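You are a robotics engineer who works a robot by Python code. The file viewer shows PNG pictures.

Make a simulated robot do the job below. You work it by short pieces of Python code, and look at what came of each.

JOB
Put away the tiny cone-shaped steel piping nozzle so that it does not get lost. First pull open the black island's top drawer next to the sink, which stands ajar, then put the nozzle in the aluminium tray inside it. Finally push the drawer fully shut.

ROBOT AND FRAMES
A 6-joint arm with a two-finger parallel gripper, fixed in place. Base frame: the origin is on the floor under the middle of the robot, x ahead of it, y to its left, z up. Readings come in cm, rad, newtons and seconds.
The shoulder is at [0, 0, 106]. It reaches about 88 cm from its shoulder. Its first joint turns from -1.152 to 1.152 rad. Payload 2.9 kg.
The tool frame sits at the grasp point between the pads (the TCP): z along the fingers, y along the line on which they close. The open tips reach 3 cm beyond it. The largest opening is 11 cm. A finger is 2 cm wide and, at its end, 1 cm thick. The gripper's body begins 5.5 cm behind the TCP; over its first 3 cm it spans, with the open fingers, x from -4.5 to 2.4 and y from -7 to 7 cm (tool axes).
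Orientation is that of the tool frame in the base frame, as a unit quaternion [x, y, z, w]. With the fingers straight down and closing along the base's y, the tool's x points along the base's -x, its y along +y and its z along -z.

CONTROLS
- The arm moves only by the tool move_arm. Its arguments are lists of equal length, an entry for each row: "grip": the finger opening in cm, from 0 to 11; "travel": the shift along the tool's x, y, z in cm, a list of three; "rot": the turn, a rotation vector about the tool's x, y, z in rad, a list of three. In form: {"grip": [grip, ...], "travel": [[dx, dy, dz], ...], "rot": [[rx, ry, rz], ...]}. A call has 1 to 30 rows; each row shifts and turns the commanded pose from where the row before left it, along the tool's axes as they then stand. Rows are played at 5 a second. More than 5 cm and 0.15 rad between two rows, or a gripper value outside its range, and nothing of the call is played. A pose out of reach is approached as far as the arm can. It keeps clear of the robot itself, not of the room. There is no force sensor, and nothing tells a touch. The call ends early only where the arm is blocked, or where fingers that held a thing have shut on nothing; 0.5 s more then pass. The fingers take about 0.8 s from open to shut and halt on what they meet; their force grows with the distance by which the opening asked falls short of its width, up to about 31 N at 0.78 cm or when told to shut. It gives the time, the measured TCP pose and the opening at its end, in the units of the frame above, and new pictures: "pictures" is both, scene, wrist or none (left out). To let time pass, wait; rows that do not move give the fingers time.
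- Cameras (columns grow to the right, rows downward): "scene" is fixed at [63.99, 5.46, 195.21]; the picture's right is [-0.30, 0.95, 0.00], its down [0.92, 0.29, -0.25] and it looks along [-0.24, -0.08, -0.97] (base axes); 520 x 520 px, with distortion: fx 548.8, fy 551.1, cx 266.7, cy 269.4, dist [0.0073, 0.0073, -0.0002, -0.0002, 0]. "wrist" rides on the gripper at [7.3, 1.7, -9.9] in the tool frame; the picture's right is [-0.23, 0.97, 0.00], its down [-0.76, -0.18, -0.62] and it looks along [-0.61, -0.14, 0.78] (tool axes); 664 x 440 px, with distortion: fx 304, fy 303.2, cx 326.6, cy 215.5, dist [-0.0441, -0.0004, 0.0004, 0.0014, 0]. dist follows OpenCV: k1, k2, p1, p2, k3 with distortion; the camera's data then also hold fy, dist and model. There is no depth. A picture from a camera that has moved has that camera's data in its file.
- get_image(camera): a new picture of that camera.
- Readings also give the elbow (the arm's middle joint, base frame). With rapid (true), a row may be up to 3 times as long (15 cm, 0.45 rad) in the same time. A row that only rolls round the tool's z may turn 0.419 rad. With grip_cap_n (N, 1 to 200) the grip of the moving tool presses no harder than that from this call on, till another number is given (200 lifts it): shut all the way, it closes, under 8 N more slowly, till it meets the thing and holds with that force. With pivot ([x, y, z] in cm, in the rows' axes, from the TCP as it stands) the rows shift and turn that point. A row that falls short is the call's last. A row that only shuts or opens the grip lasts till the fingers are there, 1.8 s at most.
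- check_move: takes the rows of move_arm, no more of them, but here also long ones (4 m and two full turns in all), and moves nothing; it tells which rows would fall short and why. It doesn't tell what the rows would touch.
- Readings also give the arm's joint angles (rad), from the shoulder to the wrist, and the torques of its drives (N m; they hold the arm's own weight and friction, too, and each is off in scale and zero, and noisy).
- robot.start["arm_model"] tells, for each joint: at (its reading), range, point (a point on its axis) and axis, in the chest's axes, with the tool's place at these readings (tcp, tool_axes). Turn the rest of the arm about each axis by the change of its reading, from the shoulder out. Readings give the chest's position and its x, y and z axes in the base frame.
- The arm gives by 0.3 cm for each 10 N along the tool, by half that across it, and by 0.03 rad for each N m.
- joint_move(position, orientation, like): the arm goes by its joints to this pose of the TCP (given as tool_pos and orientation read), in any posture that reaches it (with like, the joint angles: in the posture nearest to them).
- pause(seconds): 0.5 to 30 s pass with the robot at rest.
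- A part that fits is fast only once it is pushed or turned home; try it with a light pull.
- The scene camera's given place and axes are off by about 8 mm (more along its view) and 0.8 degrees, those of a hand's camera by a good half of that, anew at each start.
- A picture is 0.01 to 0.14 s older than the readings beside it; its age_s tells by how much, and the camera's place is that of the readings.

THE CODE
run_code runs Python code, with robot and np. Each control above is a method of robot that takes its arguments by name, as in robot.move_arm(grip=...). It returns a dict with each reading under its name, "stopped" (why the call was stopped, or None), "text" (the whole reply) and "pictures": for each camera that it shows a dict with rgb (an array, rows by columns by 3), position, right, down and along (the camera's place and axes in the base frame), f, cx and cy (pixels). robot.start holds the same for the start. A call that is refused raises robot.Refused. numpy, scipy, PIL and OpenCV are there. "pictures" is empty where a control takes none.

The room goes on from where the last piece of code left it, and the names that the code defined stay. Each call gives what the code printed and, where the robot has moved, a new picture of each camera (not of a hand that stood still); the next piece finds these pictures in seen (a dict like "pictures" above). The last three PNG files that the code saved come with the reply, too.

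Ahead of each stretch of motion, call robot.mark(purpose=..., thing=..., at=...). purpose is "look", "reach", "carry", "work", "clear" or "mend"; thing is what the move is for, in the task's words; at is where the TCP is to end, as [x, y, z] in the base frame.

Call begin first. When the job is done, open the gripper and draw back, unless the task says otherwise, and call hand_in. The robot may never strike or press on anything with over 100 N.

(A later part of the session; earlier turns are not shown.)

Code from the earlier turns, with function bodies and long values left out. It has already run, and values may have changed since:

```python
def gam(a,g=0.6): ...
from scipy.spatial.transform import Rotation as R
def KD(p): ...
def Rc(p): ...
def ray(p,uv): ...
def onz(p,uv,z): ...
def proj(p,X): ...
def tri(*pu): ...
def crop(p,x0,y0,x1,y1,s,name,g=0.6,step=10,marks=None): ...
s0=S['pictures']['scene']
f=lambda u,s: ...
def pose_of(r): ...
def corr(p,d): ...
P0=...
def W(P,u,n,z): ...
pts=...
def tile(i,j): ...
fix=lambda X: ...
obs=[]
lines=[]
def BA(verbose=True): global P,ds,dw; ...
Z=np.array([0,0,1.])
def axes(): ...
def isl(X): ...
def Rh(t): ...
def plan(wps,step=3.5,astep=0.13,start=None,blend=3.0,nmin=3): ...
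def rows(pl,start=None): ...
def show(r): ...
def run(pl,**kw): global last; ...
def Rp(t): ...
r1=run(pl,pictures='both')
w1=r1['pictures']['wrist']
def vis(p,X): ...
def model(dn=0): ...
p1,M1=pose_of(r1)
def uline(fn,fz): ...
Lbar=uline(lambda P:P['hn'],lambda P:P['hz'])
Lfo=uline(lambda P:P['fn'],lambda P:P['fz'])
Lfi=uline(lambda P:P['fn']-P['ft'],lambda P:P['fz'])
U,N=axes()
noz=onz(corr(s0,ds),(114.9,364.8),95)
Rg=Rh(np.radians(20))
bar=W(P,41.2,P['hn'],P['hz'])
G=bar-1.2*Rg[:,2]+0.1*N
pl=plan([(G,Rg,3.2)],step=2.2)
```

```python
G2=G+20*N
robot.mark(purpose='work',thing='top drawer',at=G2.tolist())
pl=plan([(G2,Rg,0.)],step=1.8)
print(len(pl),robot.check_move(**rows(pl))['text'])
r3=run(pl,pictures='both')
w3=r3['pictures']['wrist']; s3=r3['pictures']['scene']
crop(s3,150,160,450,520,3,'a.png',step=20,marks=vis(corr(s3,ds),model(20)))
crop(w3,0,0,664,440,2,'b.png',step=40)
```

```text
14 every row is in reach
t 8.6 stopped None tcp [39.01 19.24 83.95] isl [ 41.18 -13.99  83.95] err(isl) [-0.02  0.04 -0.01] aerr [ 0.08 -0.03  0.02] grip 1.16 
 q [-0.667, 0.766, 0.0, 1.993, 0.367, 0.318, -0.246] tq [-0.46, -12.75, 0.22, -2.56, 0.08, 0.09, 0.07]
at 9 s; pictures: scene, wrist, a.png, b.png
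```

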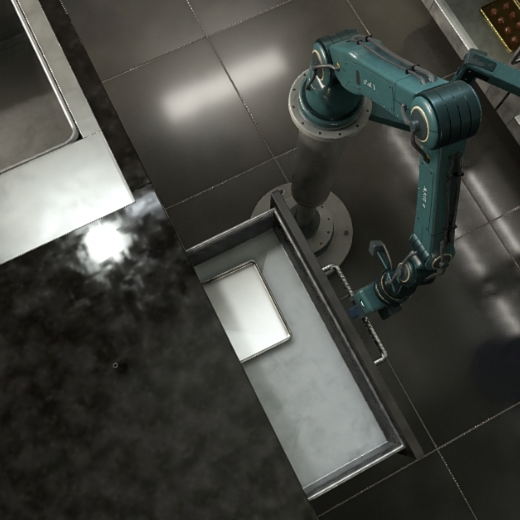

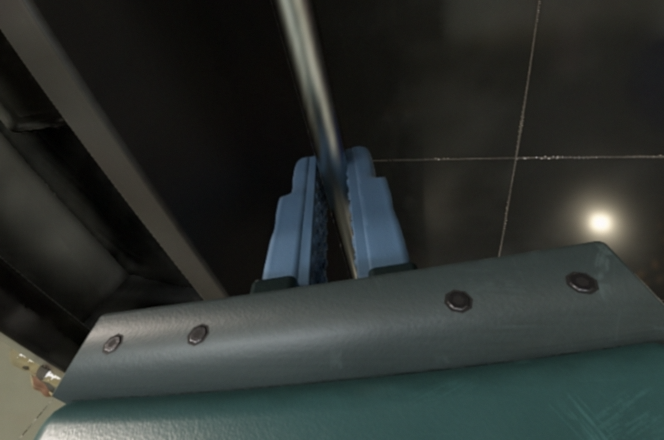

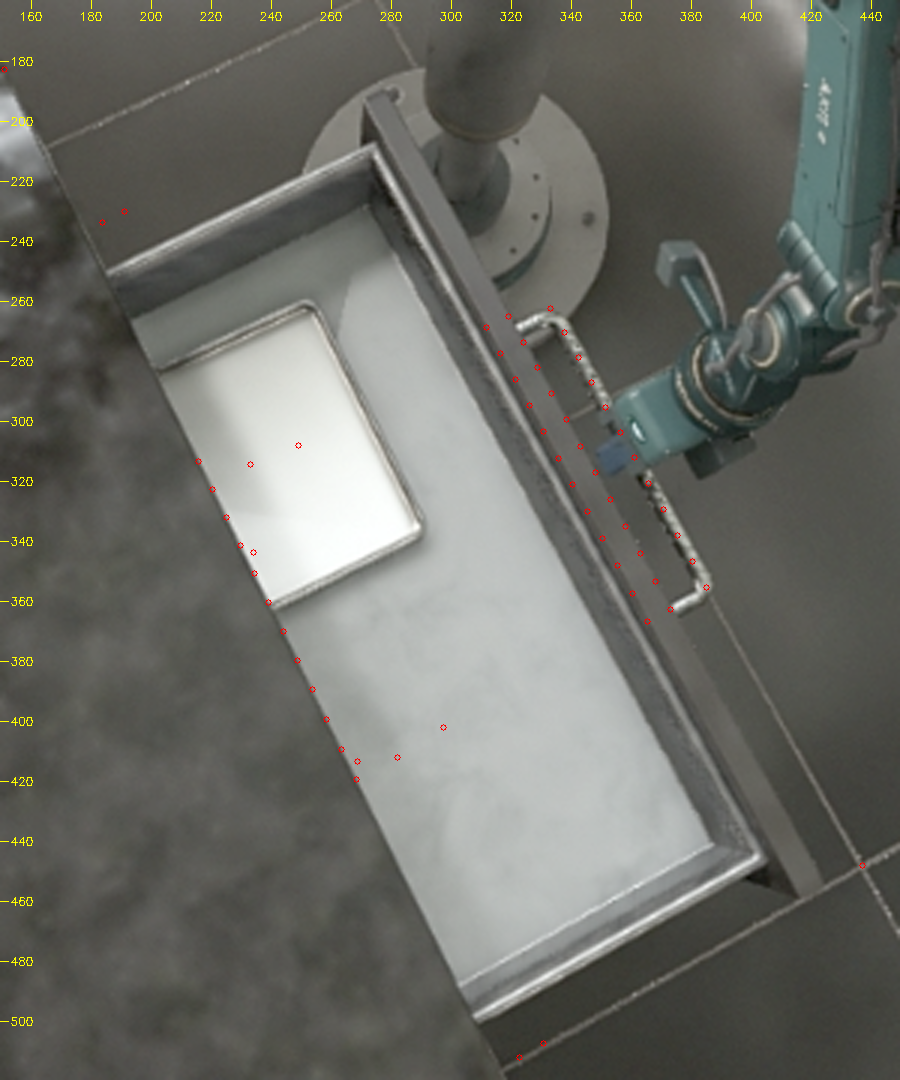

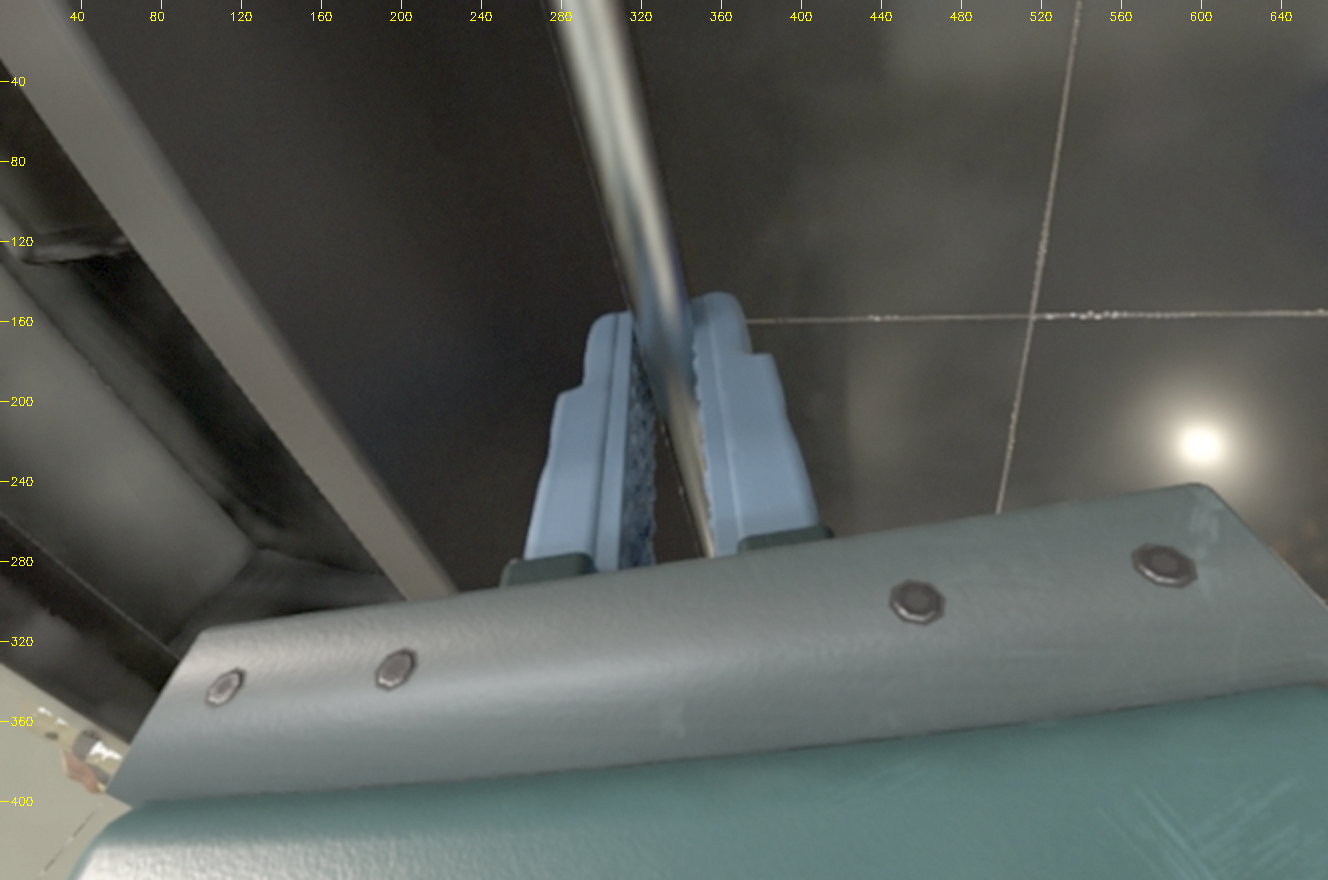

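```python
c3=corr(s3,ds)
for z in(86,85,84): print('top',z,isl(onz(c3,(274.5,211),z)),isl(onz(c3,(401.5,445),z)))
for z in(78,76,74,72,70): print('floor',z,isl(onz(c3,(272,228),z)),isl(onz(c3,(386.5,441),z)))
for uv in[(254,259),(291.5,337),(203,283),(241,362)]: print(isl(onz(c3,uv,77)))
crop(s3,180,190,310,375,6,'a.png',g=.9)
```

```text
top 86 [ 15.11 -20.94  86.  ] [ 67.97 -21.08  86.  ]
top 85 [ 14.8  -20.75  85.  ] [ 68.14 -20.89  85.  ]
top 84 [ 14.49 -20.55  84.  ] [ 68.31 -20.7   84.  ]
floor 78 [ 15.94 -21.77  78.  ] [ 67.24 -21.9   78.  ]
floor 76 [ 15.37 -21.42  76.  ] [ 67.55 -21.56  76.  ]
floor 74 [ 14.8  -21.08  74.  ] [ 67.85 -21.22  74.  ]
floor 72 [ 14.23 -20.74  72.  ] [ 68.16 -20.88  72.  ]
floor 70 [ 13.66 -20.39  70.  ] [ 68.46 -20.54  70.  ]
[ 20.26 -28.52  77.  ]
[ 39.46 -29.2   77.  ]
[ 20.   -41.04  77.  ]
[ 39.22 -41.29  77.  ]
at 9 s; pictures: a.png
```

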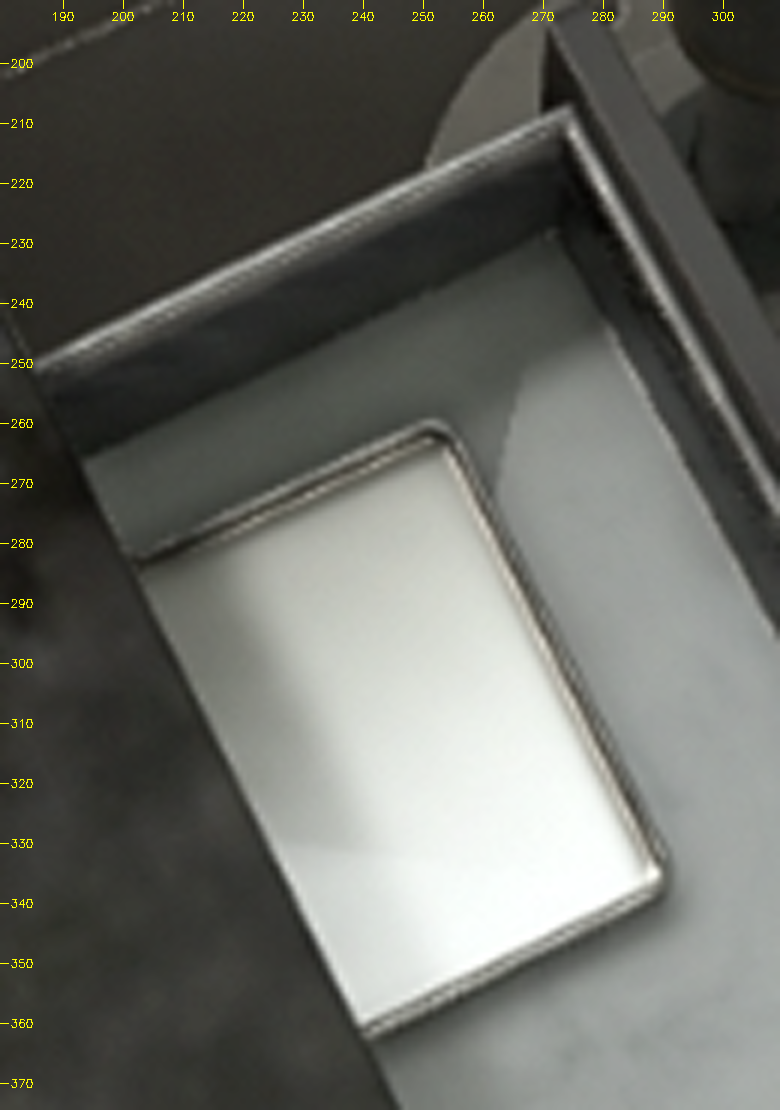

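```python
G3=G+24*N
robot.mark(purpose='work',thing='top drawer',at=G3.tolist())
r4=run(plan([(G3,Rg,0.)],step=1.3),pictures='both')
w4=r4['pictures']['wrist']; s4=r4['pictures']['scene']
crop(s4,180,180,330,375,6,'a.png',g=.9)
```

```text
t 10.1 stopped None tcp [36.16 22.16 83.99] isl [41.24 -9.91 83.99] err(isl) [0.04 0.12 0.03] aerr [ 0.1  -0.03 -0.03] grip 1.16 
 q [-0.764, 0.761, 0.0, 2.012, 0.374, 0.337, -0.155] tq [-0.59, -12.26, 0.22, -2.04, 0.06, 0.19, 0.02]
at 10 s; pictures: scene, wrist, a.png
```

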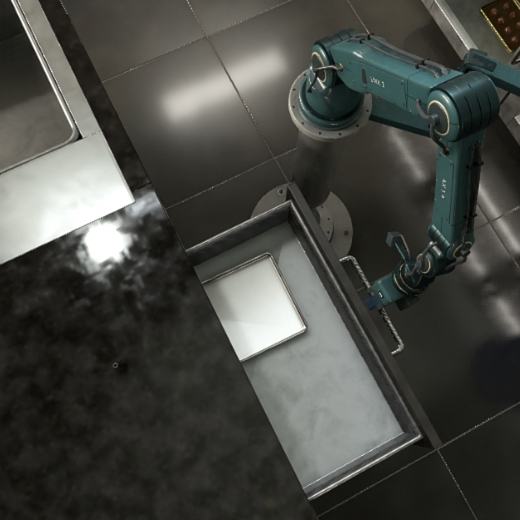

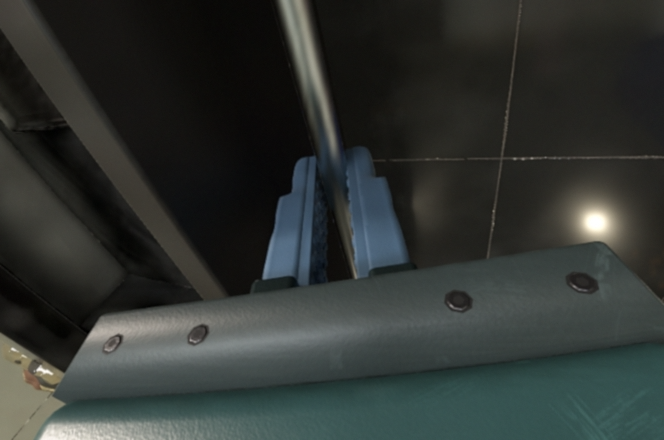

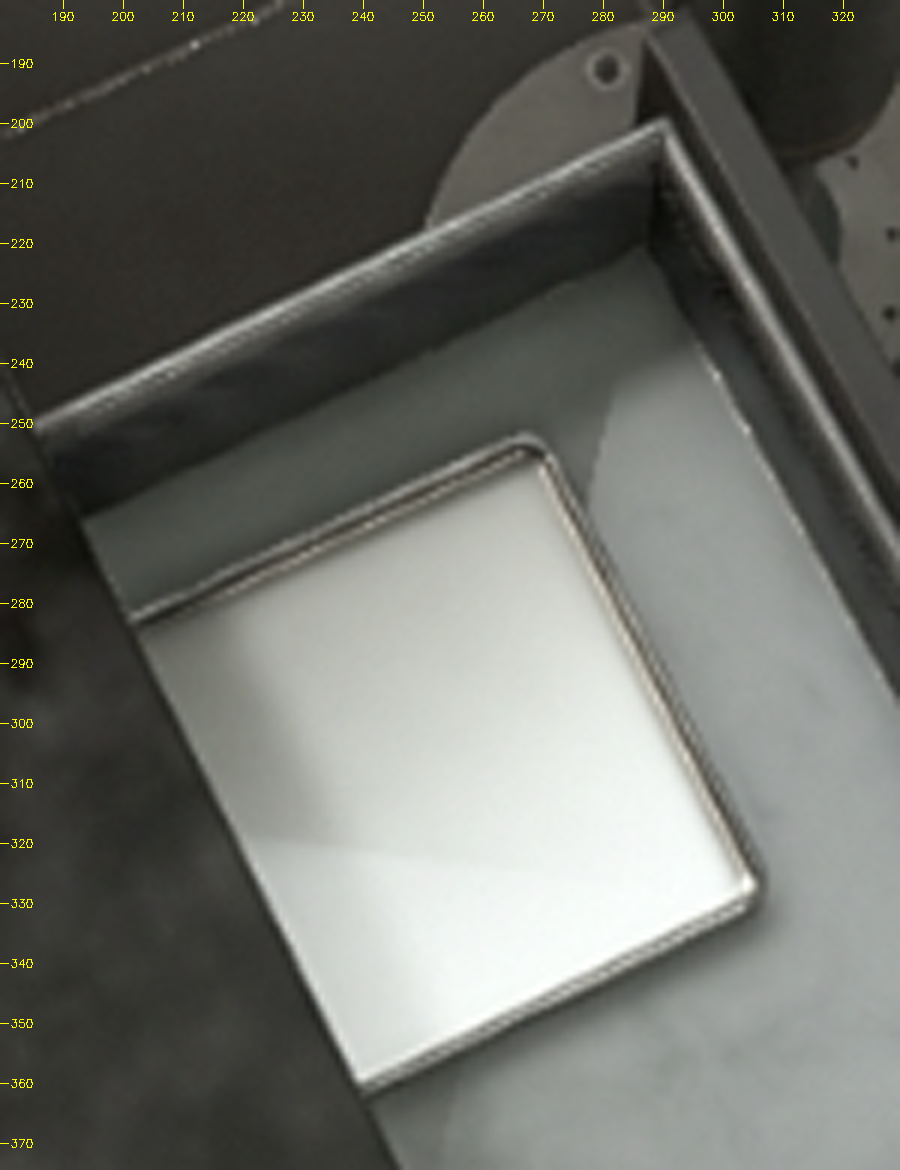

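```python
def Rl(a,t):
    a,t=np.radians([a,t]); z=np.array([np.sin(t)*np.cos(a),np.sin(t)*np.sin(a),-np.cos(t)]); y=np.array([-np.sin(a),np.cos(a),0]); return np.array([np.cross(y,z),y,z]).T
Rn=Rl(0,15); Gn=np.array([noz[0]+.2,noz[1],92.1])-3*Rn[:,2]
A=G3-9*Rg[:,2]; B=W(P,34,-46,104)
print(isl(Gn),isl(Gn-7*Rn[:,2]))
print(robot.check_move(**rows([(A,Rg,3.2),(B,Rn,4.5),(Gn-7*Rn[:,2],Rn,4.5),(Gn,Rn,4.5),(Gn+5*Z,Rn,4.5),(W(P,31,-30.5,100),Rl(25,15),2),(W(P,31,-30.5,76),Rl(25,15),2)]))['text'])
robot.mark(purpose='clear',thing='top drawer handle',at=A.tolist())
st=dict(p=G3,R=Rg,g=3.2)
pl=plan([(A,Rg,3.2),(W(P,39.5,-16,101),R.from_matrix([Rg,Rn]).mean([.7,.3]).as_matrix(),3.6),(B,Rn,4.5)],start=st,step=3.2)
k=5
print([isl(p[0]).round(1).tolist() for p in pl])
r=run([(G3,Rg,3.2)]+pl[:k])
if not r['stopped']:
    robot.mark(purpose='reach',thing='piping nozzle',at=Gn.tolist())
    r5=run(pl[k:],pictures='both'); w5=r5['pictures']['wrist']; s5=r5['pictures']['scene']
    crop(w5,0,0,664,440,2,'a.png',step=40,marks=vis(corr(w5,dw),model(24)))
```

```text
[ 30.38 -61.41  95.  ] [ 29.1  -60.13 101.76]
every row is in reach
[[41.2, -9.7, 84.9], [41.2, -9.0, 86.9], [41.2, -7.9, 89.7], [41.1, -7.9, 92.4], [40.8, -9.3, 94.7], [40.3, -11.5, 96.8], [39.9, -13.7, 98.9], [39.5, -16.1, 100.5], [39.0, -18.9, 101.3], [38.4, -21.9, 101.6], [37.9, -24.9, 101.9], [37.3, -28.0, 102.2], [36.8, -31.0, 102.5], [36.2, -34.0, 102.8], [35.7, -37.0, 103.1], [35.1, -40.0, 103.4], [34.6, -43.0, 103.7], [34.2, -45.0, 103.9], [34.0, -46.0, 104.0]]
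t 12.3 stopped None tcp [35.36 22.09 94.82] isl [40.62 -9.4  94.82] err(isl) [-0.14 -0.08  0.16] aerr [-0.06 -0.17 -0.07] grip 3.18 
 q [-0.773, 0.494, 0.0, 2.016, 0.398, 0.578, -0.183] tq [-0.47, -10.35, 0.25, -3.84, 0.62, -0.09, -0.04]
t 16.1 stopped None tcp [ 56.66  -8.48 103.95] isl [ 34.05 -46.07 103.95] err(isl) [ 0.05 -0.07 -0.05] aerr [0.13 0.3  0.1 ] grip 4.58 
 q [0.169, 0.592, 0.0, 1.443, -0.063, 0.85, -0.115] tq [-0.12, -14.11, 0.2, -5.35, 0.05, -0.32, -0.01]
at 16 s; pictures: scene, wrist, a.png
```

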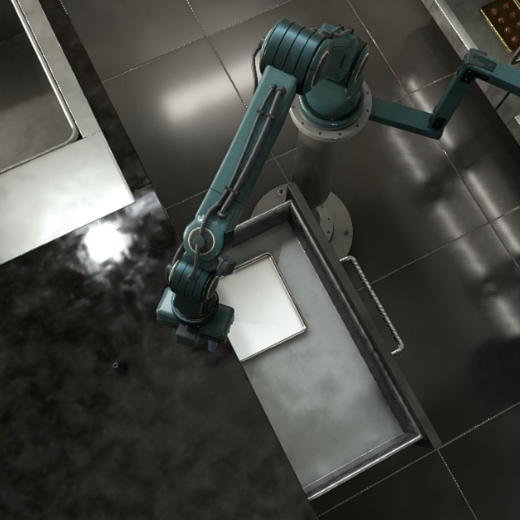

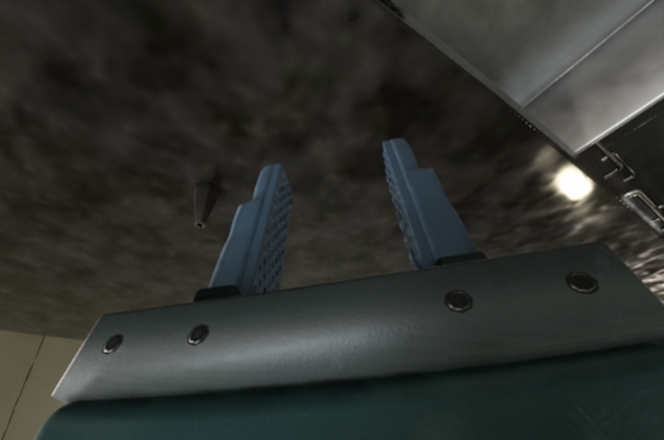

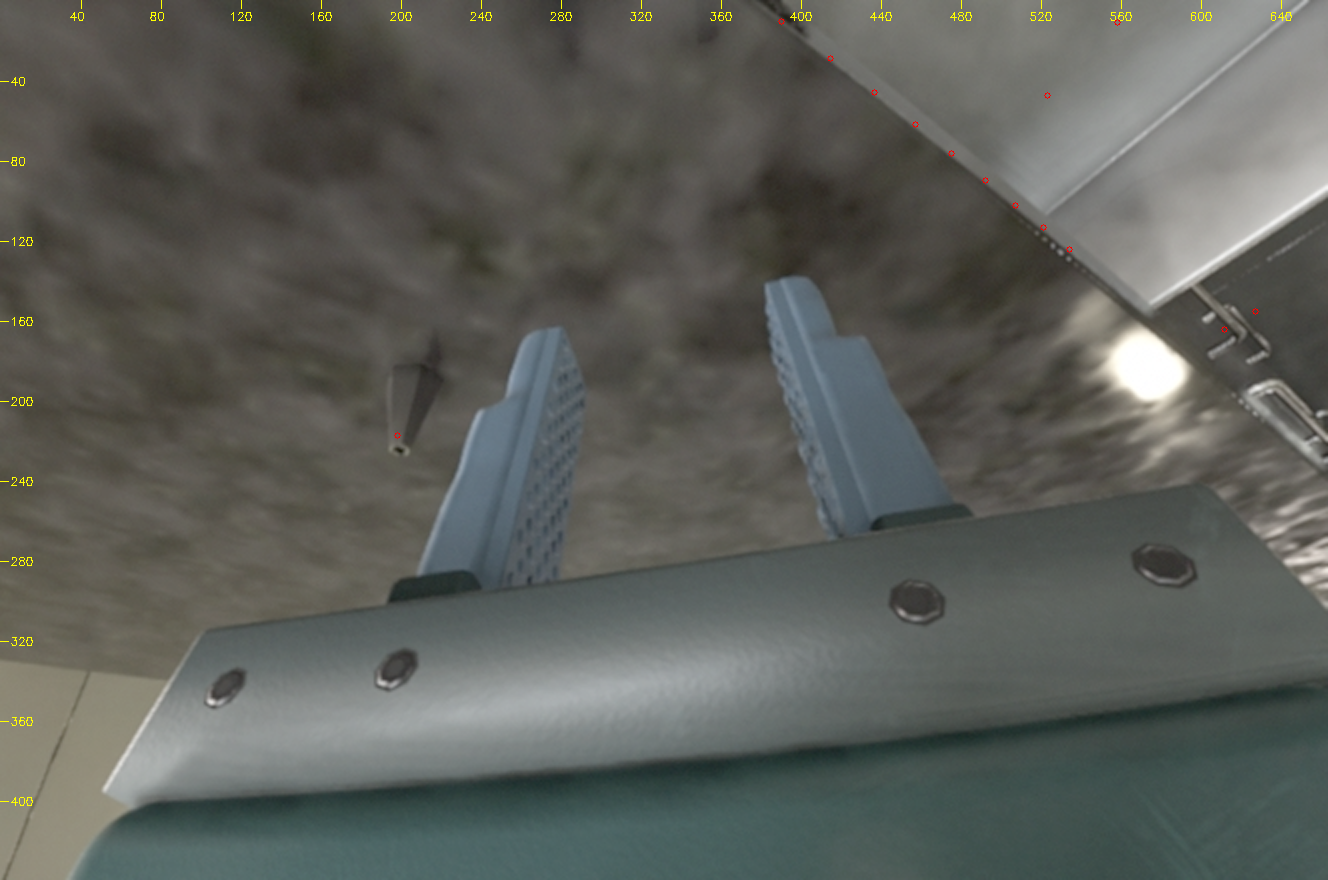

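```python
crop(w5,170,160,245,240,12,'a.png',g=.5,step=5)
print(tri((corr(s0,ds),(114.9,364.8)),(corr(w5,dw),(199.3,224.6))))
crop(w5,470,0,664,180,6,'b.png',g=.8)
crop(s5,285,405,450,520,7,'c.png',g=.7)
```

```text
(array([ 65.49, -21.67,  95.87]), [0.02, 0.02])
at 16 s; pictures: a.png, b.png, c.png
```

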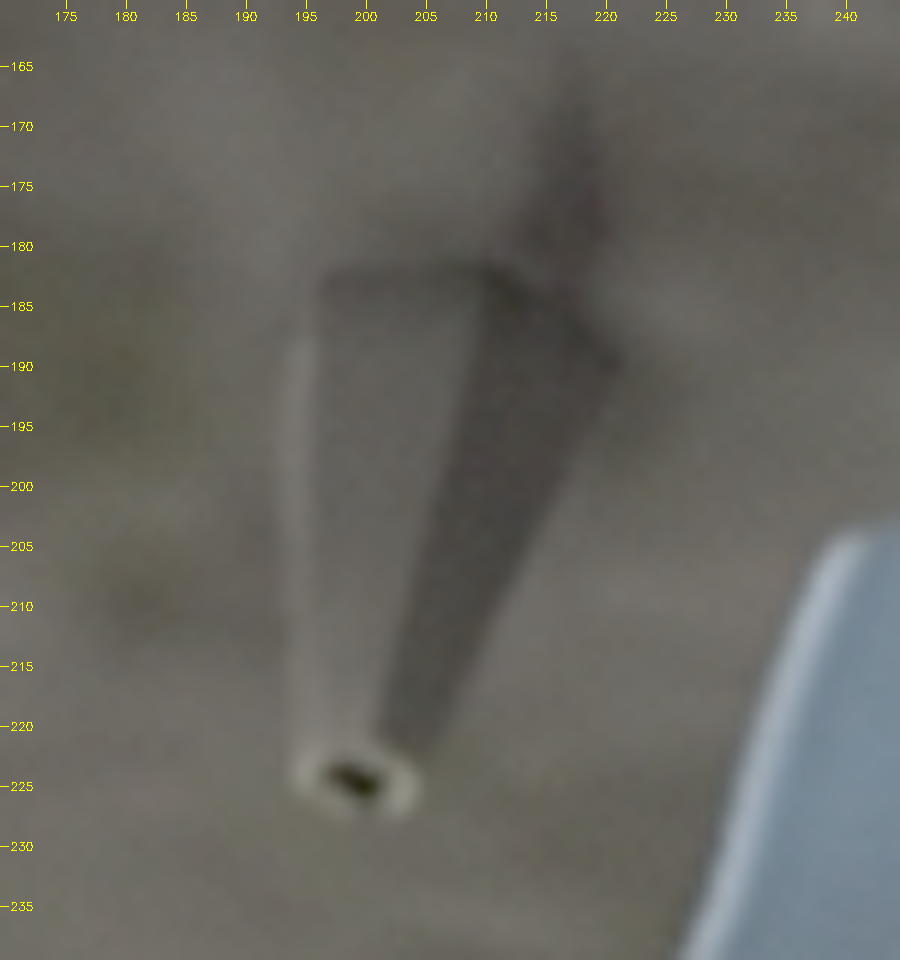

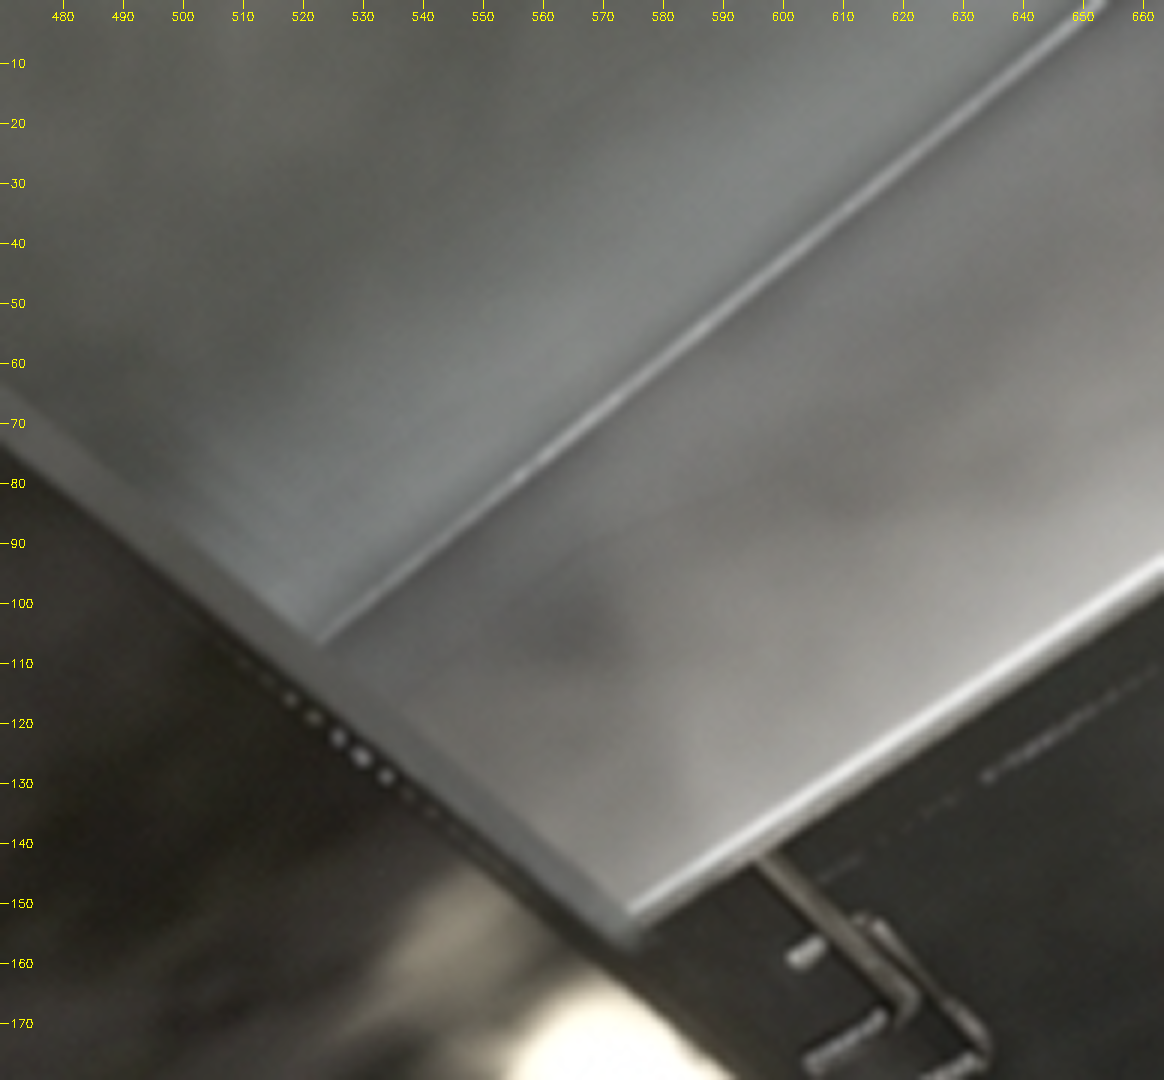

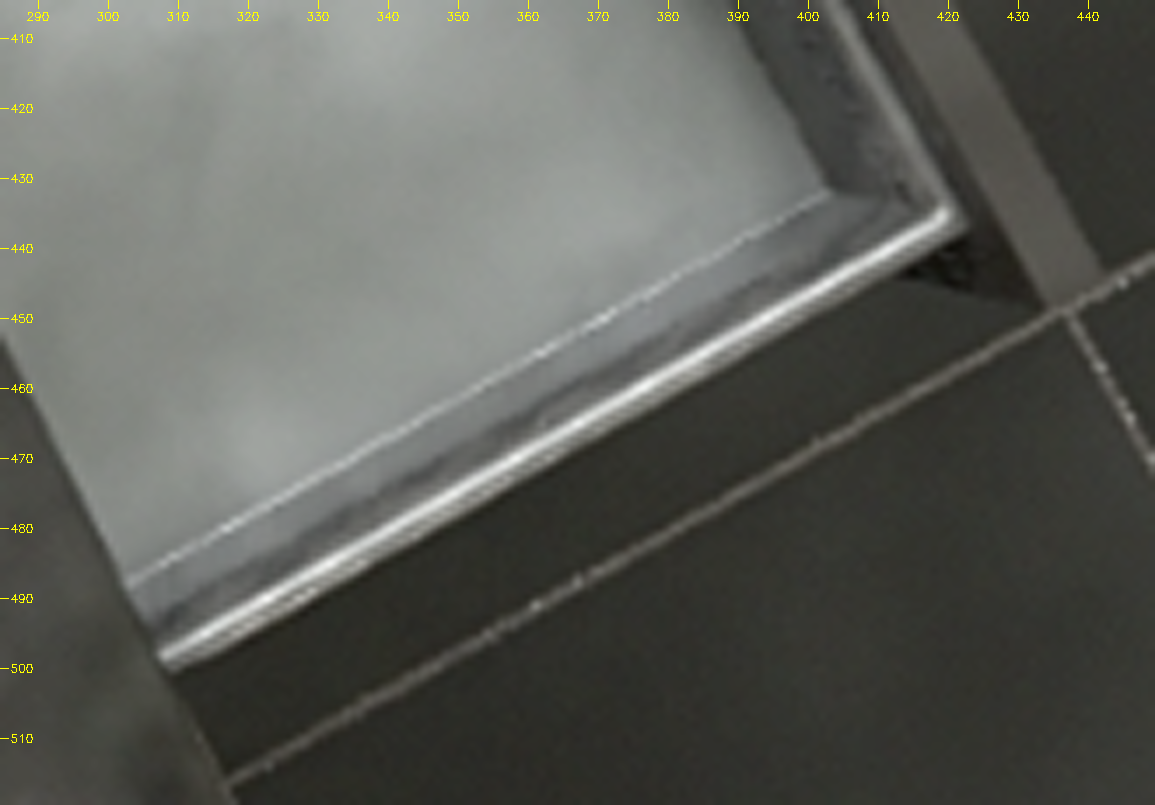

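```python
c5=corr(w5,dw); tip=tri((corr(s0,ds),(114.9,364.8)),(c5,(199.1,224.6)))[0]
for z in(91,91.25,91.5,91.75,92):
    o=[]
    for uv in[(196,181.7),(210,181.2),(221.7,189.5)]:
        d=onz(c5,uv,z)-tip; o.append((round(np.hypot(*d[:2]),2).item(),round(np.degrees(np.arctan2(d[1],d[0]))%360)))
    print(z,o)
P0.update(nx=65.5,ny=-21.7,nz=95.9,bu=67.9,bz=74,wz=85,wu=68.2)
ntip=lambda P:np.array([P['nx'],P['ny'],P['nz']])
obs+= [('s',s0,ntip,(114.9,364.8),.4),('w',w5,ntip,(199.1,224.6),.6)]
def nline(fu,fz): return (lambda P:W(P,fu(P),-45,fz(P))),(lambda P:W(P,fu(P),-15,fz(P)))
Lb=nline(lambda P:P['bu'],lambda P:P['bz']); Lw=nline(lambda P:P['wu'],lambda P:P['wz'])
lines+=[('w',w5,*Lb,(530,100),.8),('w',w5,*Lb,(640,10),.8),('s',s5,*Lb,(304,487.3),.5),('s',s5,*Lb,(400,433.3),.5),
('w',w5,*Lw,(580,147),.8),('w',w5,*Lw,(660,95.3),.8),('s',s5,*Lw,(310,496.7),.5),('s',s5,*Lw,(418,436),.5)]
obs.append(('w',w3,tile(0,0),(515.5,157.5),1))
BA(False)
```

```text
91 [(1.19, 245), (0.28, 131), (1.38, 30)]
91.25 [(1.14, 231), (0.56, 136), (1.28, 42)]
91.5 [(1.16, 216), (0.84, 138), (1.25, 55)]
91.75 [(1.26, 203), (1.13, 139), (1.29, 68)]
92 [(1.41, 193), (1.41, 140), (1.39, 80)]
ds [-0.31  0.4  -0.54] [-0.54  0.58 -0.38] dw [-0.39 -0.11  0.47] [-0.14 -0.15  0.05]
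{'th': '0.786+-0.00', 'fz': '87.477+-0.21', 'fn': '-38.509+-0.21', 'ft': '1.714+-0.08', 'fu1': '11.443+-0.18', 'fu2': '71.080+-0.35', 'hz': '82.809+-0.31', 'hn': '-34.572+-0.21', 'hu1': '30.269+-0.22', 'hu2': '52.246+-0.30', 'tu': '88.921+-0.32', 'tn': '5.419+-0.37', 'ts': '60.115+-0.20', 'su': '2.448+-0.28', 'sn': '-46.075+-0.28', 'sz': '91.855+-0.43', 'cz': '91.348+-0.64', 'cn': '-41.585+-0.29', 'seam': '0.001+-0.41', 'lz': '39.900+-0.91', 'ln': '-40.287+-0.35', 'nx': '65.523+-0.23', 'ny': '-21.695+-0.18', 'nz': '95.851+-0.20', 'bu': '67.860+-0.33', 'bz': '73.939+-0.29', 'wz': '84.992+-0.23', 'wu': '68.184+-0.34'}
at 16 s; pictures: none, as the robot has not moved
```

```python
U,N=axes()
Rn=Rl(18,16); fw=np.array([np.cos(np.radians(18)),np.sin(np.radians(18)),0])
Gn=np.array([P['nx'],P['ny'],92.6])+.2*fw-3*Rn[:,2]
H=Gn-6*Rn[:,2]
print(H,robot.check_move(**rows([(H,Rn,4.8),(Gn,Rn,4.8),(Gn+4*Z,Rn,4.8)]))['text'])
robot.mark(purpose='reach',thing='piping nozzle',at=Gn.tolist())
r6=run(plan([(H,Rn,4.8)],step=3),pictures='both'); w6=r6['pictures']['wrist']; s6=r6['pictures']['scene']
hexv=lambda c,r,a0,z:[[c[0]+r*np.cos(np.radians(a0+60*i)),c[1]+r*np.sin(np.radians(a0+60*i)),z] for i in range(6)]
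crop(w6,240,50,440,220,6,'a.png',g=.5,marks=vis(corr(w6,dw),np.array(hexv(ntip(P),1.4,18,92)+[ntip(P)])))
```

```text
[ 63.35 -22.4  101.25] every row is in reach
t 18.1 stopped None tcp [ 63.46 -22.51 101.17] isl [ 28.92 -60.81 101.17] err(isl) [-0.   -0.15 -0.08] aerr [ 0.19 -0.03 -0.15] grip 4.58 
 q [0.435, 0.988, 0.0, 0.784, -0.447, 1.122, -0.325] tq [0.15, -17.6, 0.16, -5.31, 0.04, -0.38, -0.04]
at 18 s; pictures: scene, wrist, a.png
```

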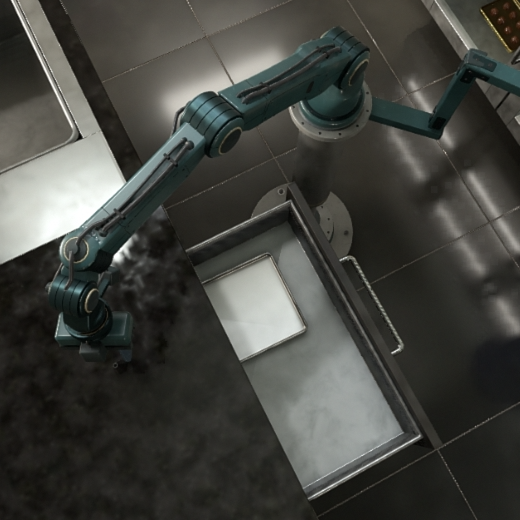

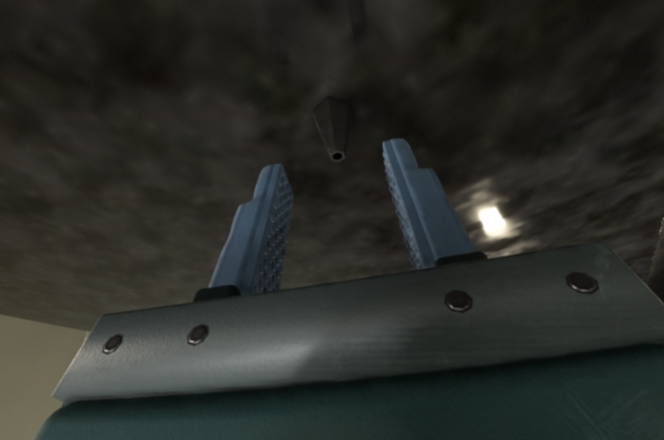

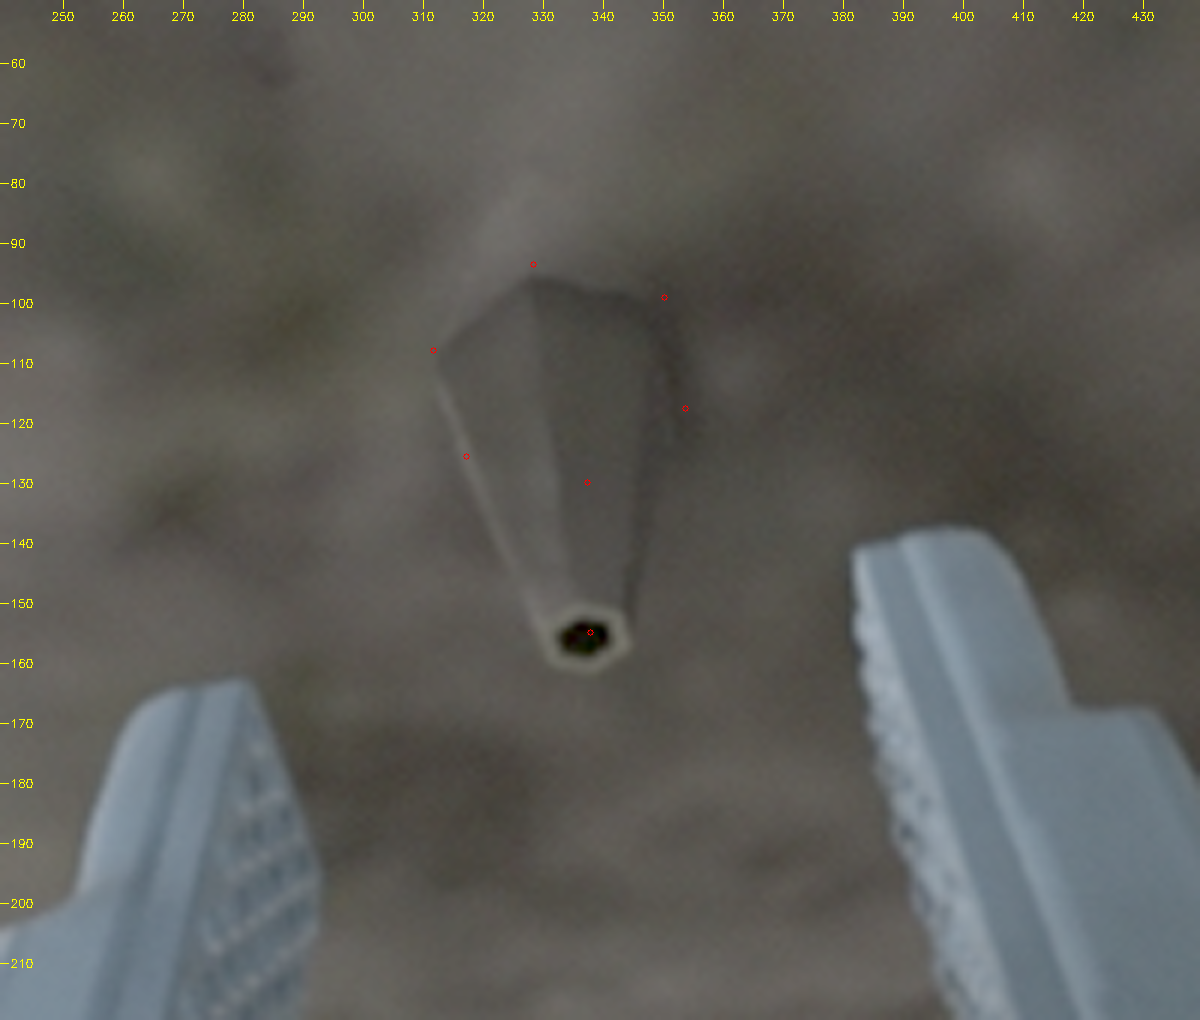

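```python
c5=corr(w5,dw); c6=corr(w6,dw)
t2,e=tri((c5,(199.1,224.6)),(c6,(336.8,155.8))); print(t2,e)
b1=tri((c5,(196,181.7)),(c6,(327.5,95.3))); b2=tri((c5,(210,181.2)),(c6,(348.5,99.8))); print(b1,b2)
zc=(b1[0][2]+b2[0][2])/2
if abs(zc-92)<.45 and np.linalg.norm(t2-ntip(P))<.5:
    c=(t2+ntip(P))/2
    Gn=np.array([c[0],c[1],max(92,zc)+.7])+.2*fw-3*Rn[:,2]
    robot.mark(purpose='reach',thing='piping nozzle',at=Gn.tolist())
    r7=run(plan([(Gn,Rn,4.2)],step=1.6),pictures='both'); w7=r7['pictures']['wrist']
    crop(w7,240,110,440,290,6,'a.png',g=.5,marks=vis(corr(w7,dw),np.array(hexv(c,1.36,18,92)+[c])))
```

```text
[ 65.61 -21.75  95.8 ] [0.02, 0.02]
(array([ 64.38, -22.16,  91.8 ]), [0.05, 0.05]) (array([ 64.57, -20.85,  91.9 ]), [0.04, 0.04])
t 19.7 stopped None tcp [ 65.13 -22.02  95.76] isl [ 30.45 -61.64  95.76] err(isl) [ 0.04 -0.19  0.18] aerr [ 0.08 -0.05 -0.14] grip 4.26 
 q [0.41, 1.08, 0.0, 0.771, -0.372, 1.047, -0.38] tq [-0.12, -18.45, 0.21, -5.57, 0.01, -0.39, -0.03]
at 20 s; pictures: scene, wrist, a.png
```

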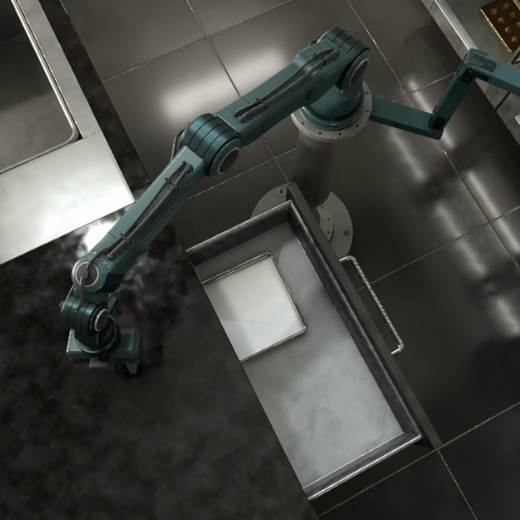

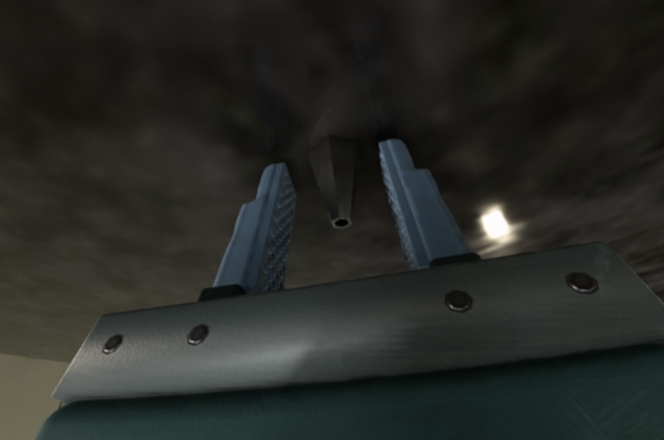

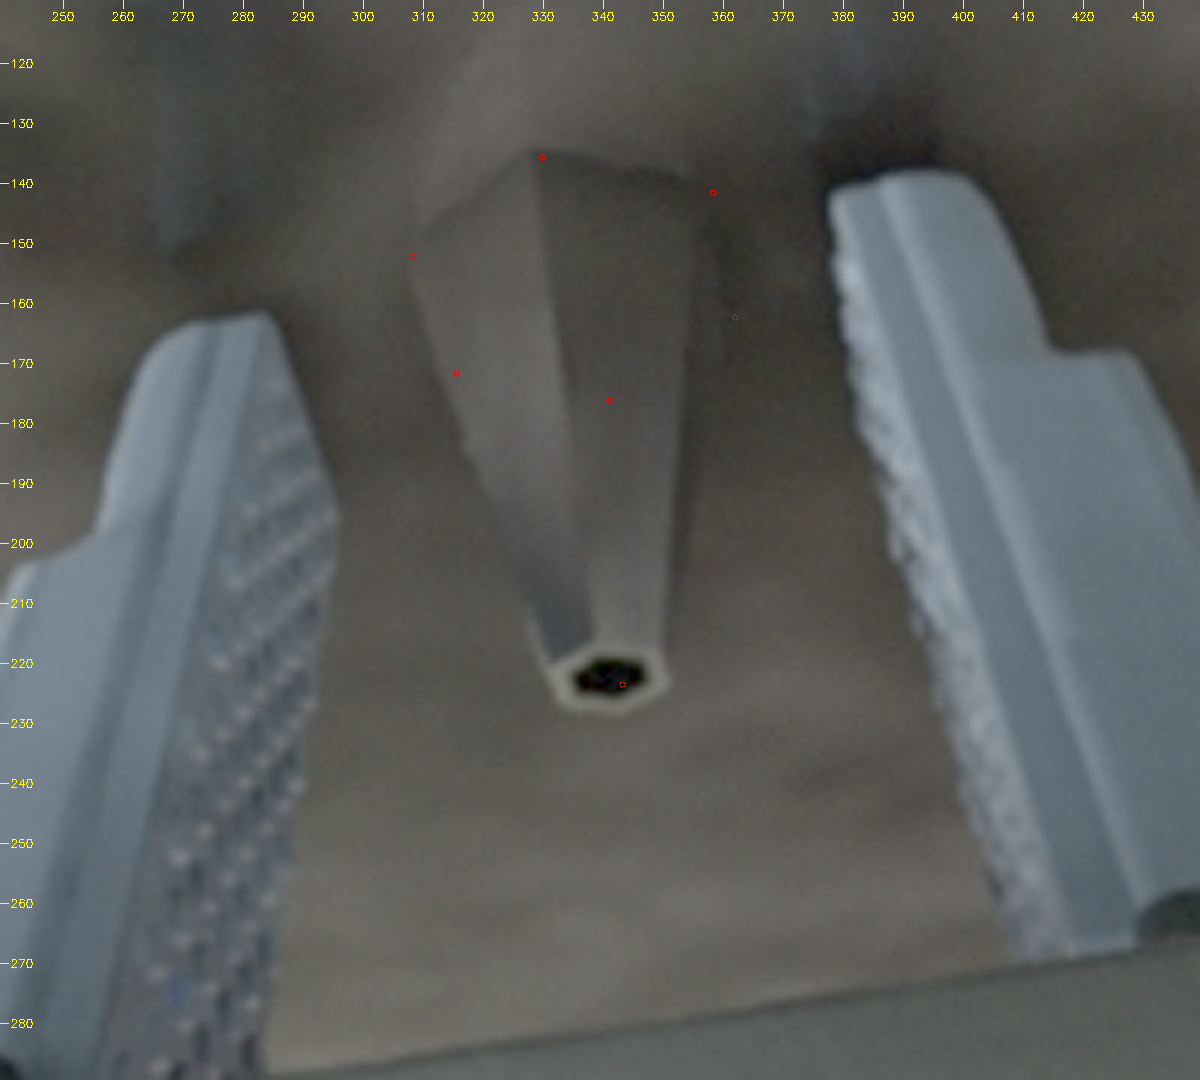

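```python
r8=run([(Gn,Rn,0.)],grip_cap_n=7,pictures='wrist'); w8=r8['pictures']['wrist']
crop(w8,240,110,440,290,6,'a.png',g=.5)
```

```text
t 21.8 stopped None tcp [ 65.14 -22.02  95.77] isl [ 30.46 -61.65  95.77] err(isl) [ 0.05 -0.19  0.19] aerr [ 0.08 -0.05 -0.14] grip 2.01 
 q [0.41, 1.08, 0.0, 0.771, -0.372, 1.047, -0.38] tq [0.02, -18.2, 0.22, -5.56, -0.1, -0.29, 0.0]
at 22 s; pictures: scene, wrist, a.png
```

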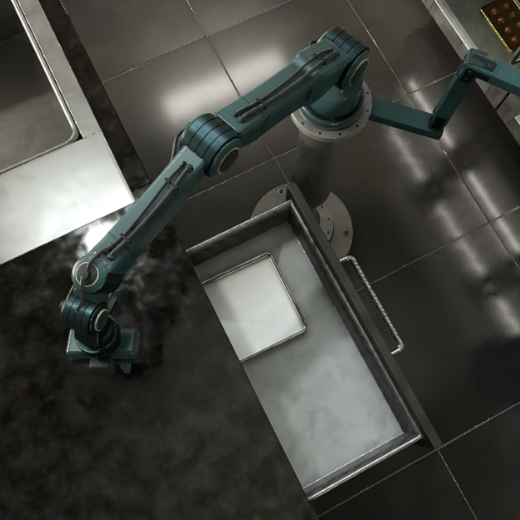

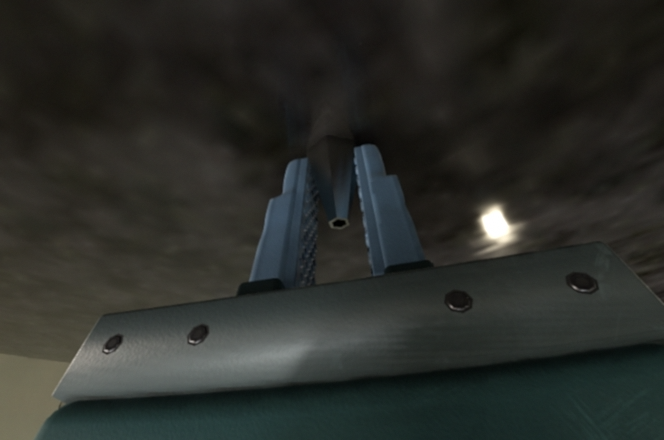

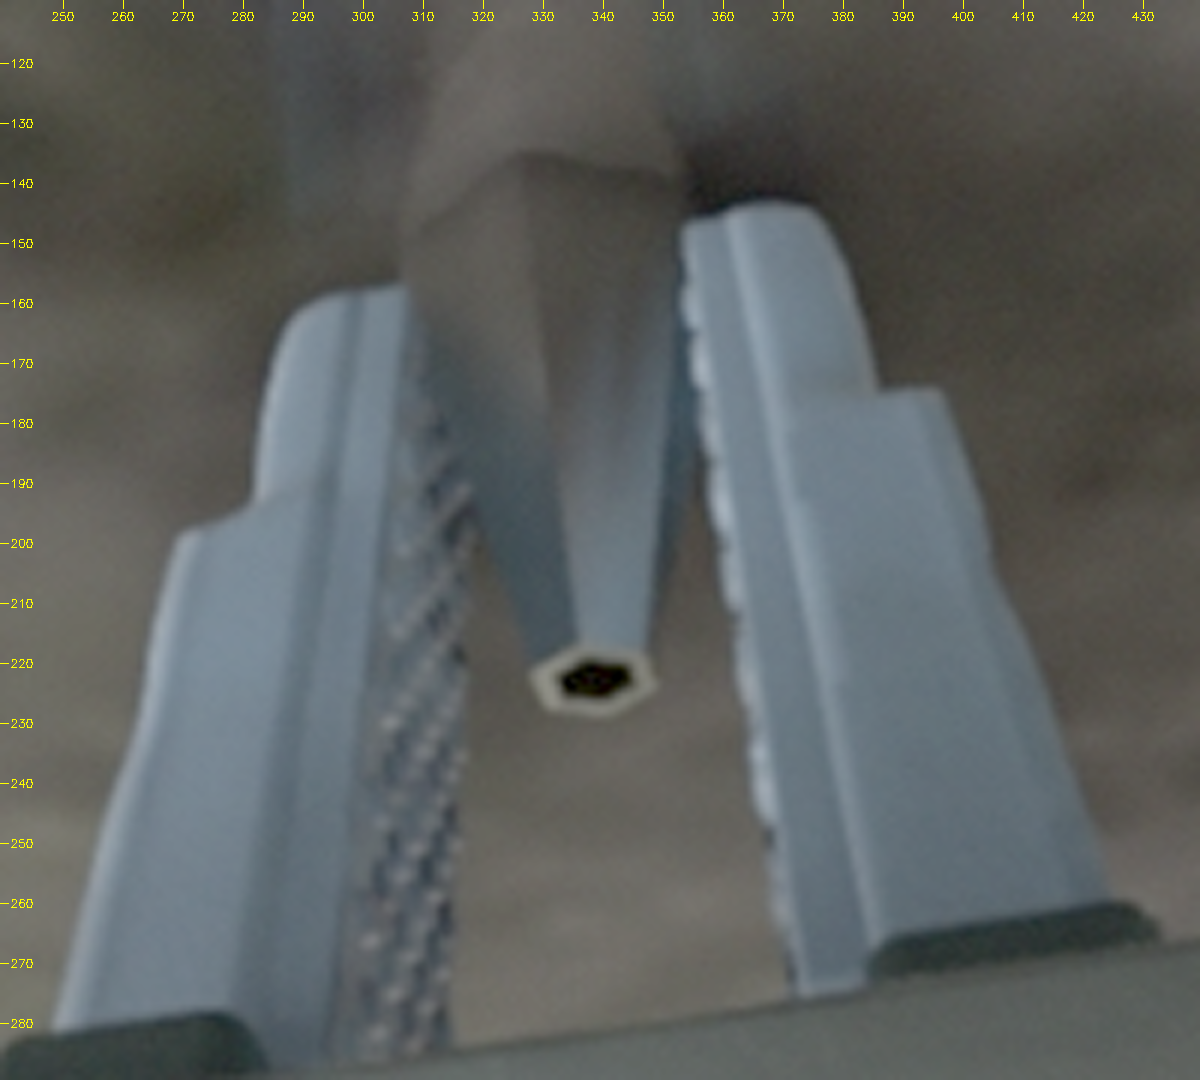

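```python
Rt=Rl(28,16); T=W(P,30.3,-30.6,78.0)
robot.mark(purpose='carry',thing='piping nozzle',at=T.tolist())
pl=plan([(Gn+5*Z+.5*N,Rn,0.),(W(P,30.3,-36,100.5),Rl(26,16),0.),(W(P,30.3,-30.6,96),Rt,0.),(W(P,30.3,-30.6,88),Rt,0.)],step=2.6,blend=2.5)
print(len(pl),robot.check_move(**rows(pl))['text'])
r9=run(pl,pictures='both'); w9=r9['pictures']['wrist']; s9=r9['pictures']['scene']
crop(w9,0,0,664,440,2,'a.png',step=40,g=.9)
crop(s9,150,160,400,400,4,'b.png',step=20)
```

```text
20 every row is in reach
t 26.2 stopped None tcp [43.08 -0.23 87.92] isl [ 30.28 -30.64  87.92] err(isl) [-0.02 -0.04 -0.08] aerr [-0.42  0.03 -0.1 ] grip 1.94 
 q [0.099, 0.6, 0.0, 2.124, -0.161, 0.183, -0.541] tq [0.41, -11.2, 0.26, -2.71, -0.21, -0.35, -0.03]
at 26 s; pictures: scene, wrist, a.png, b.png
```

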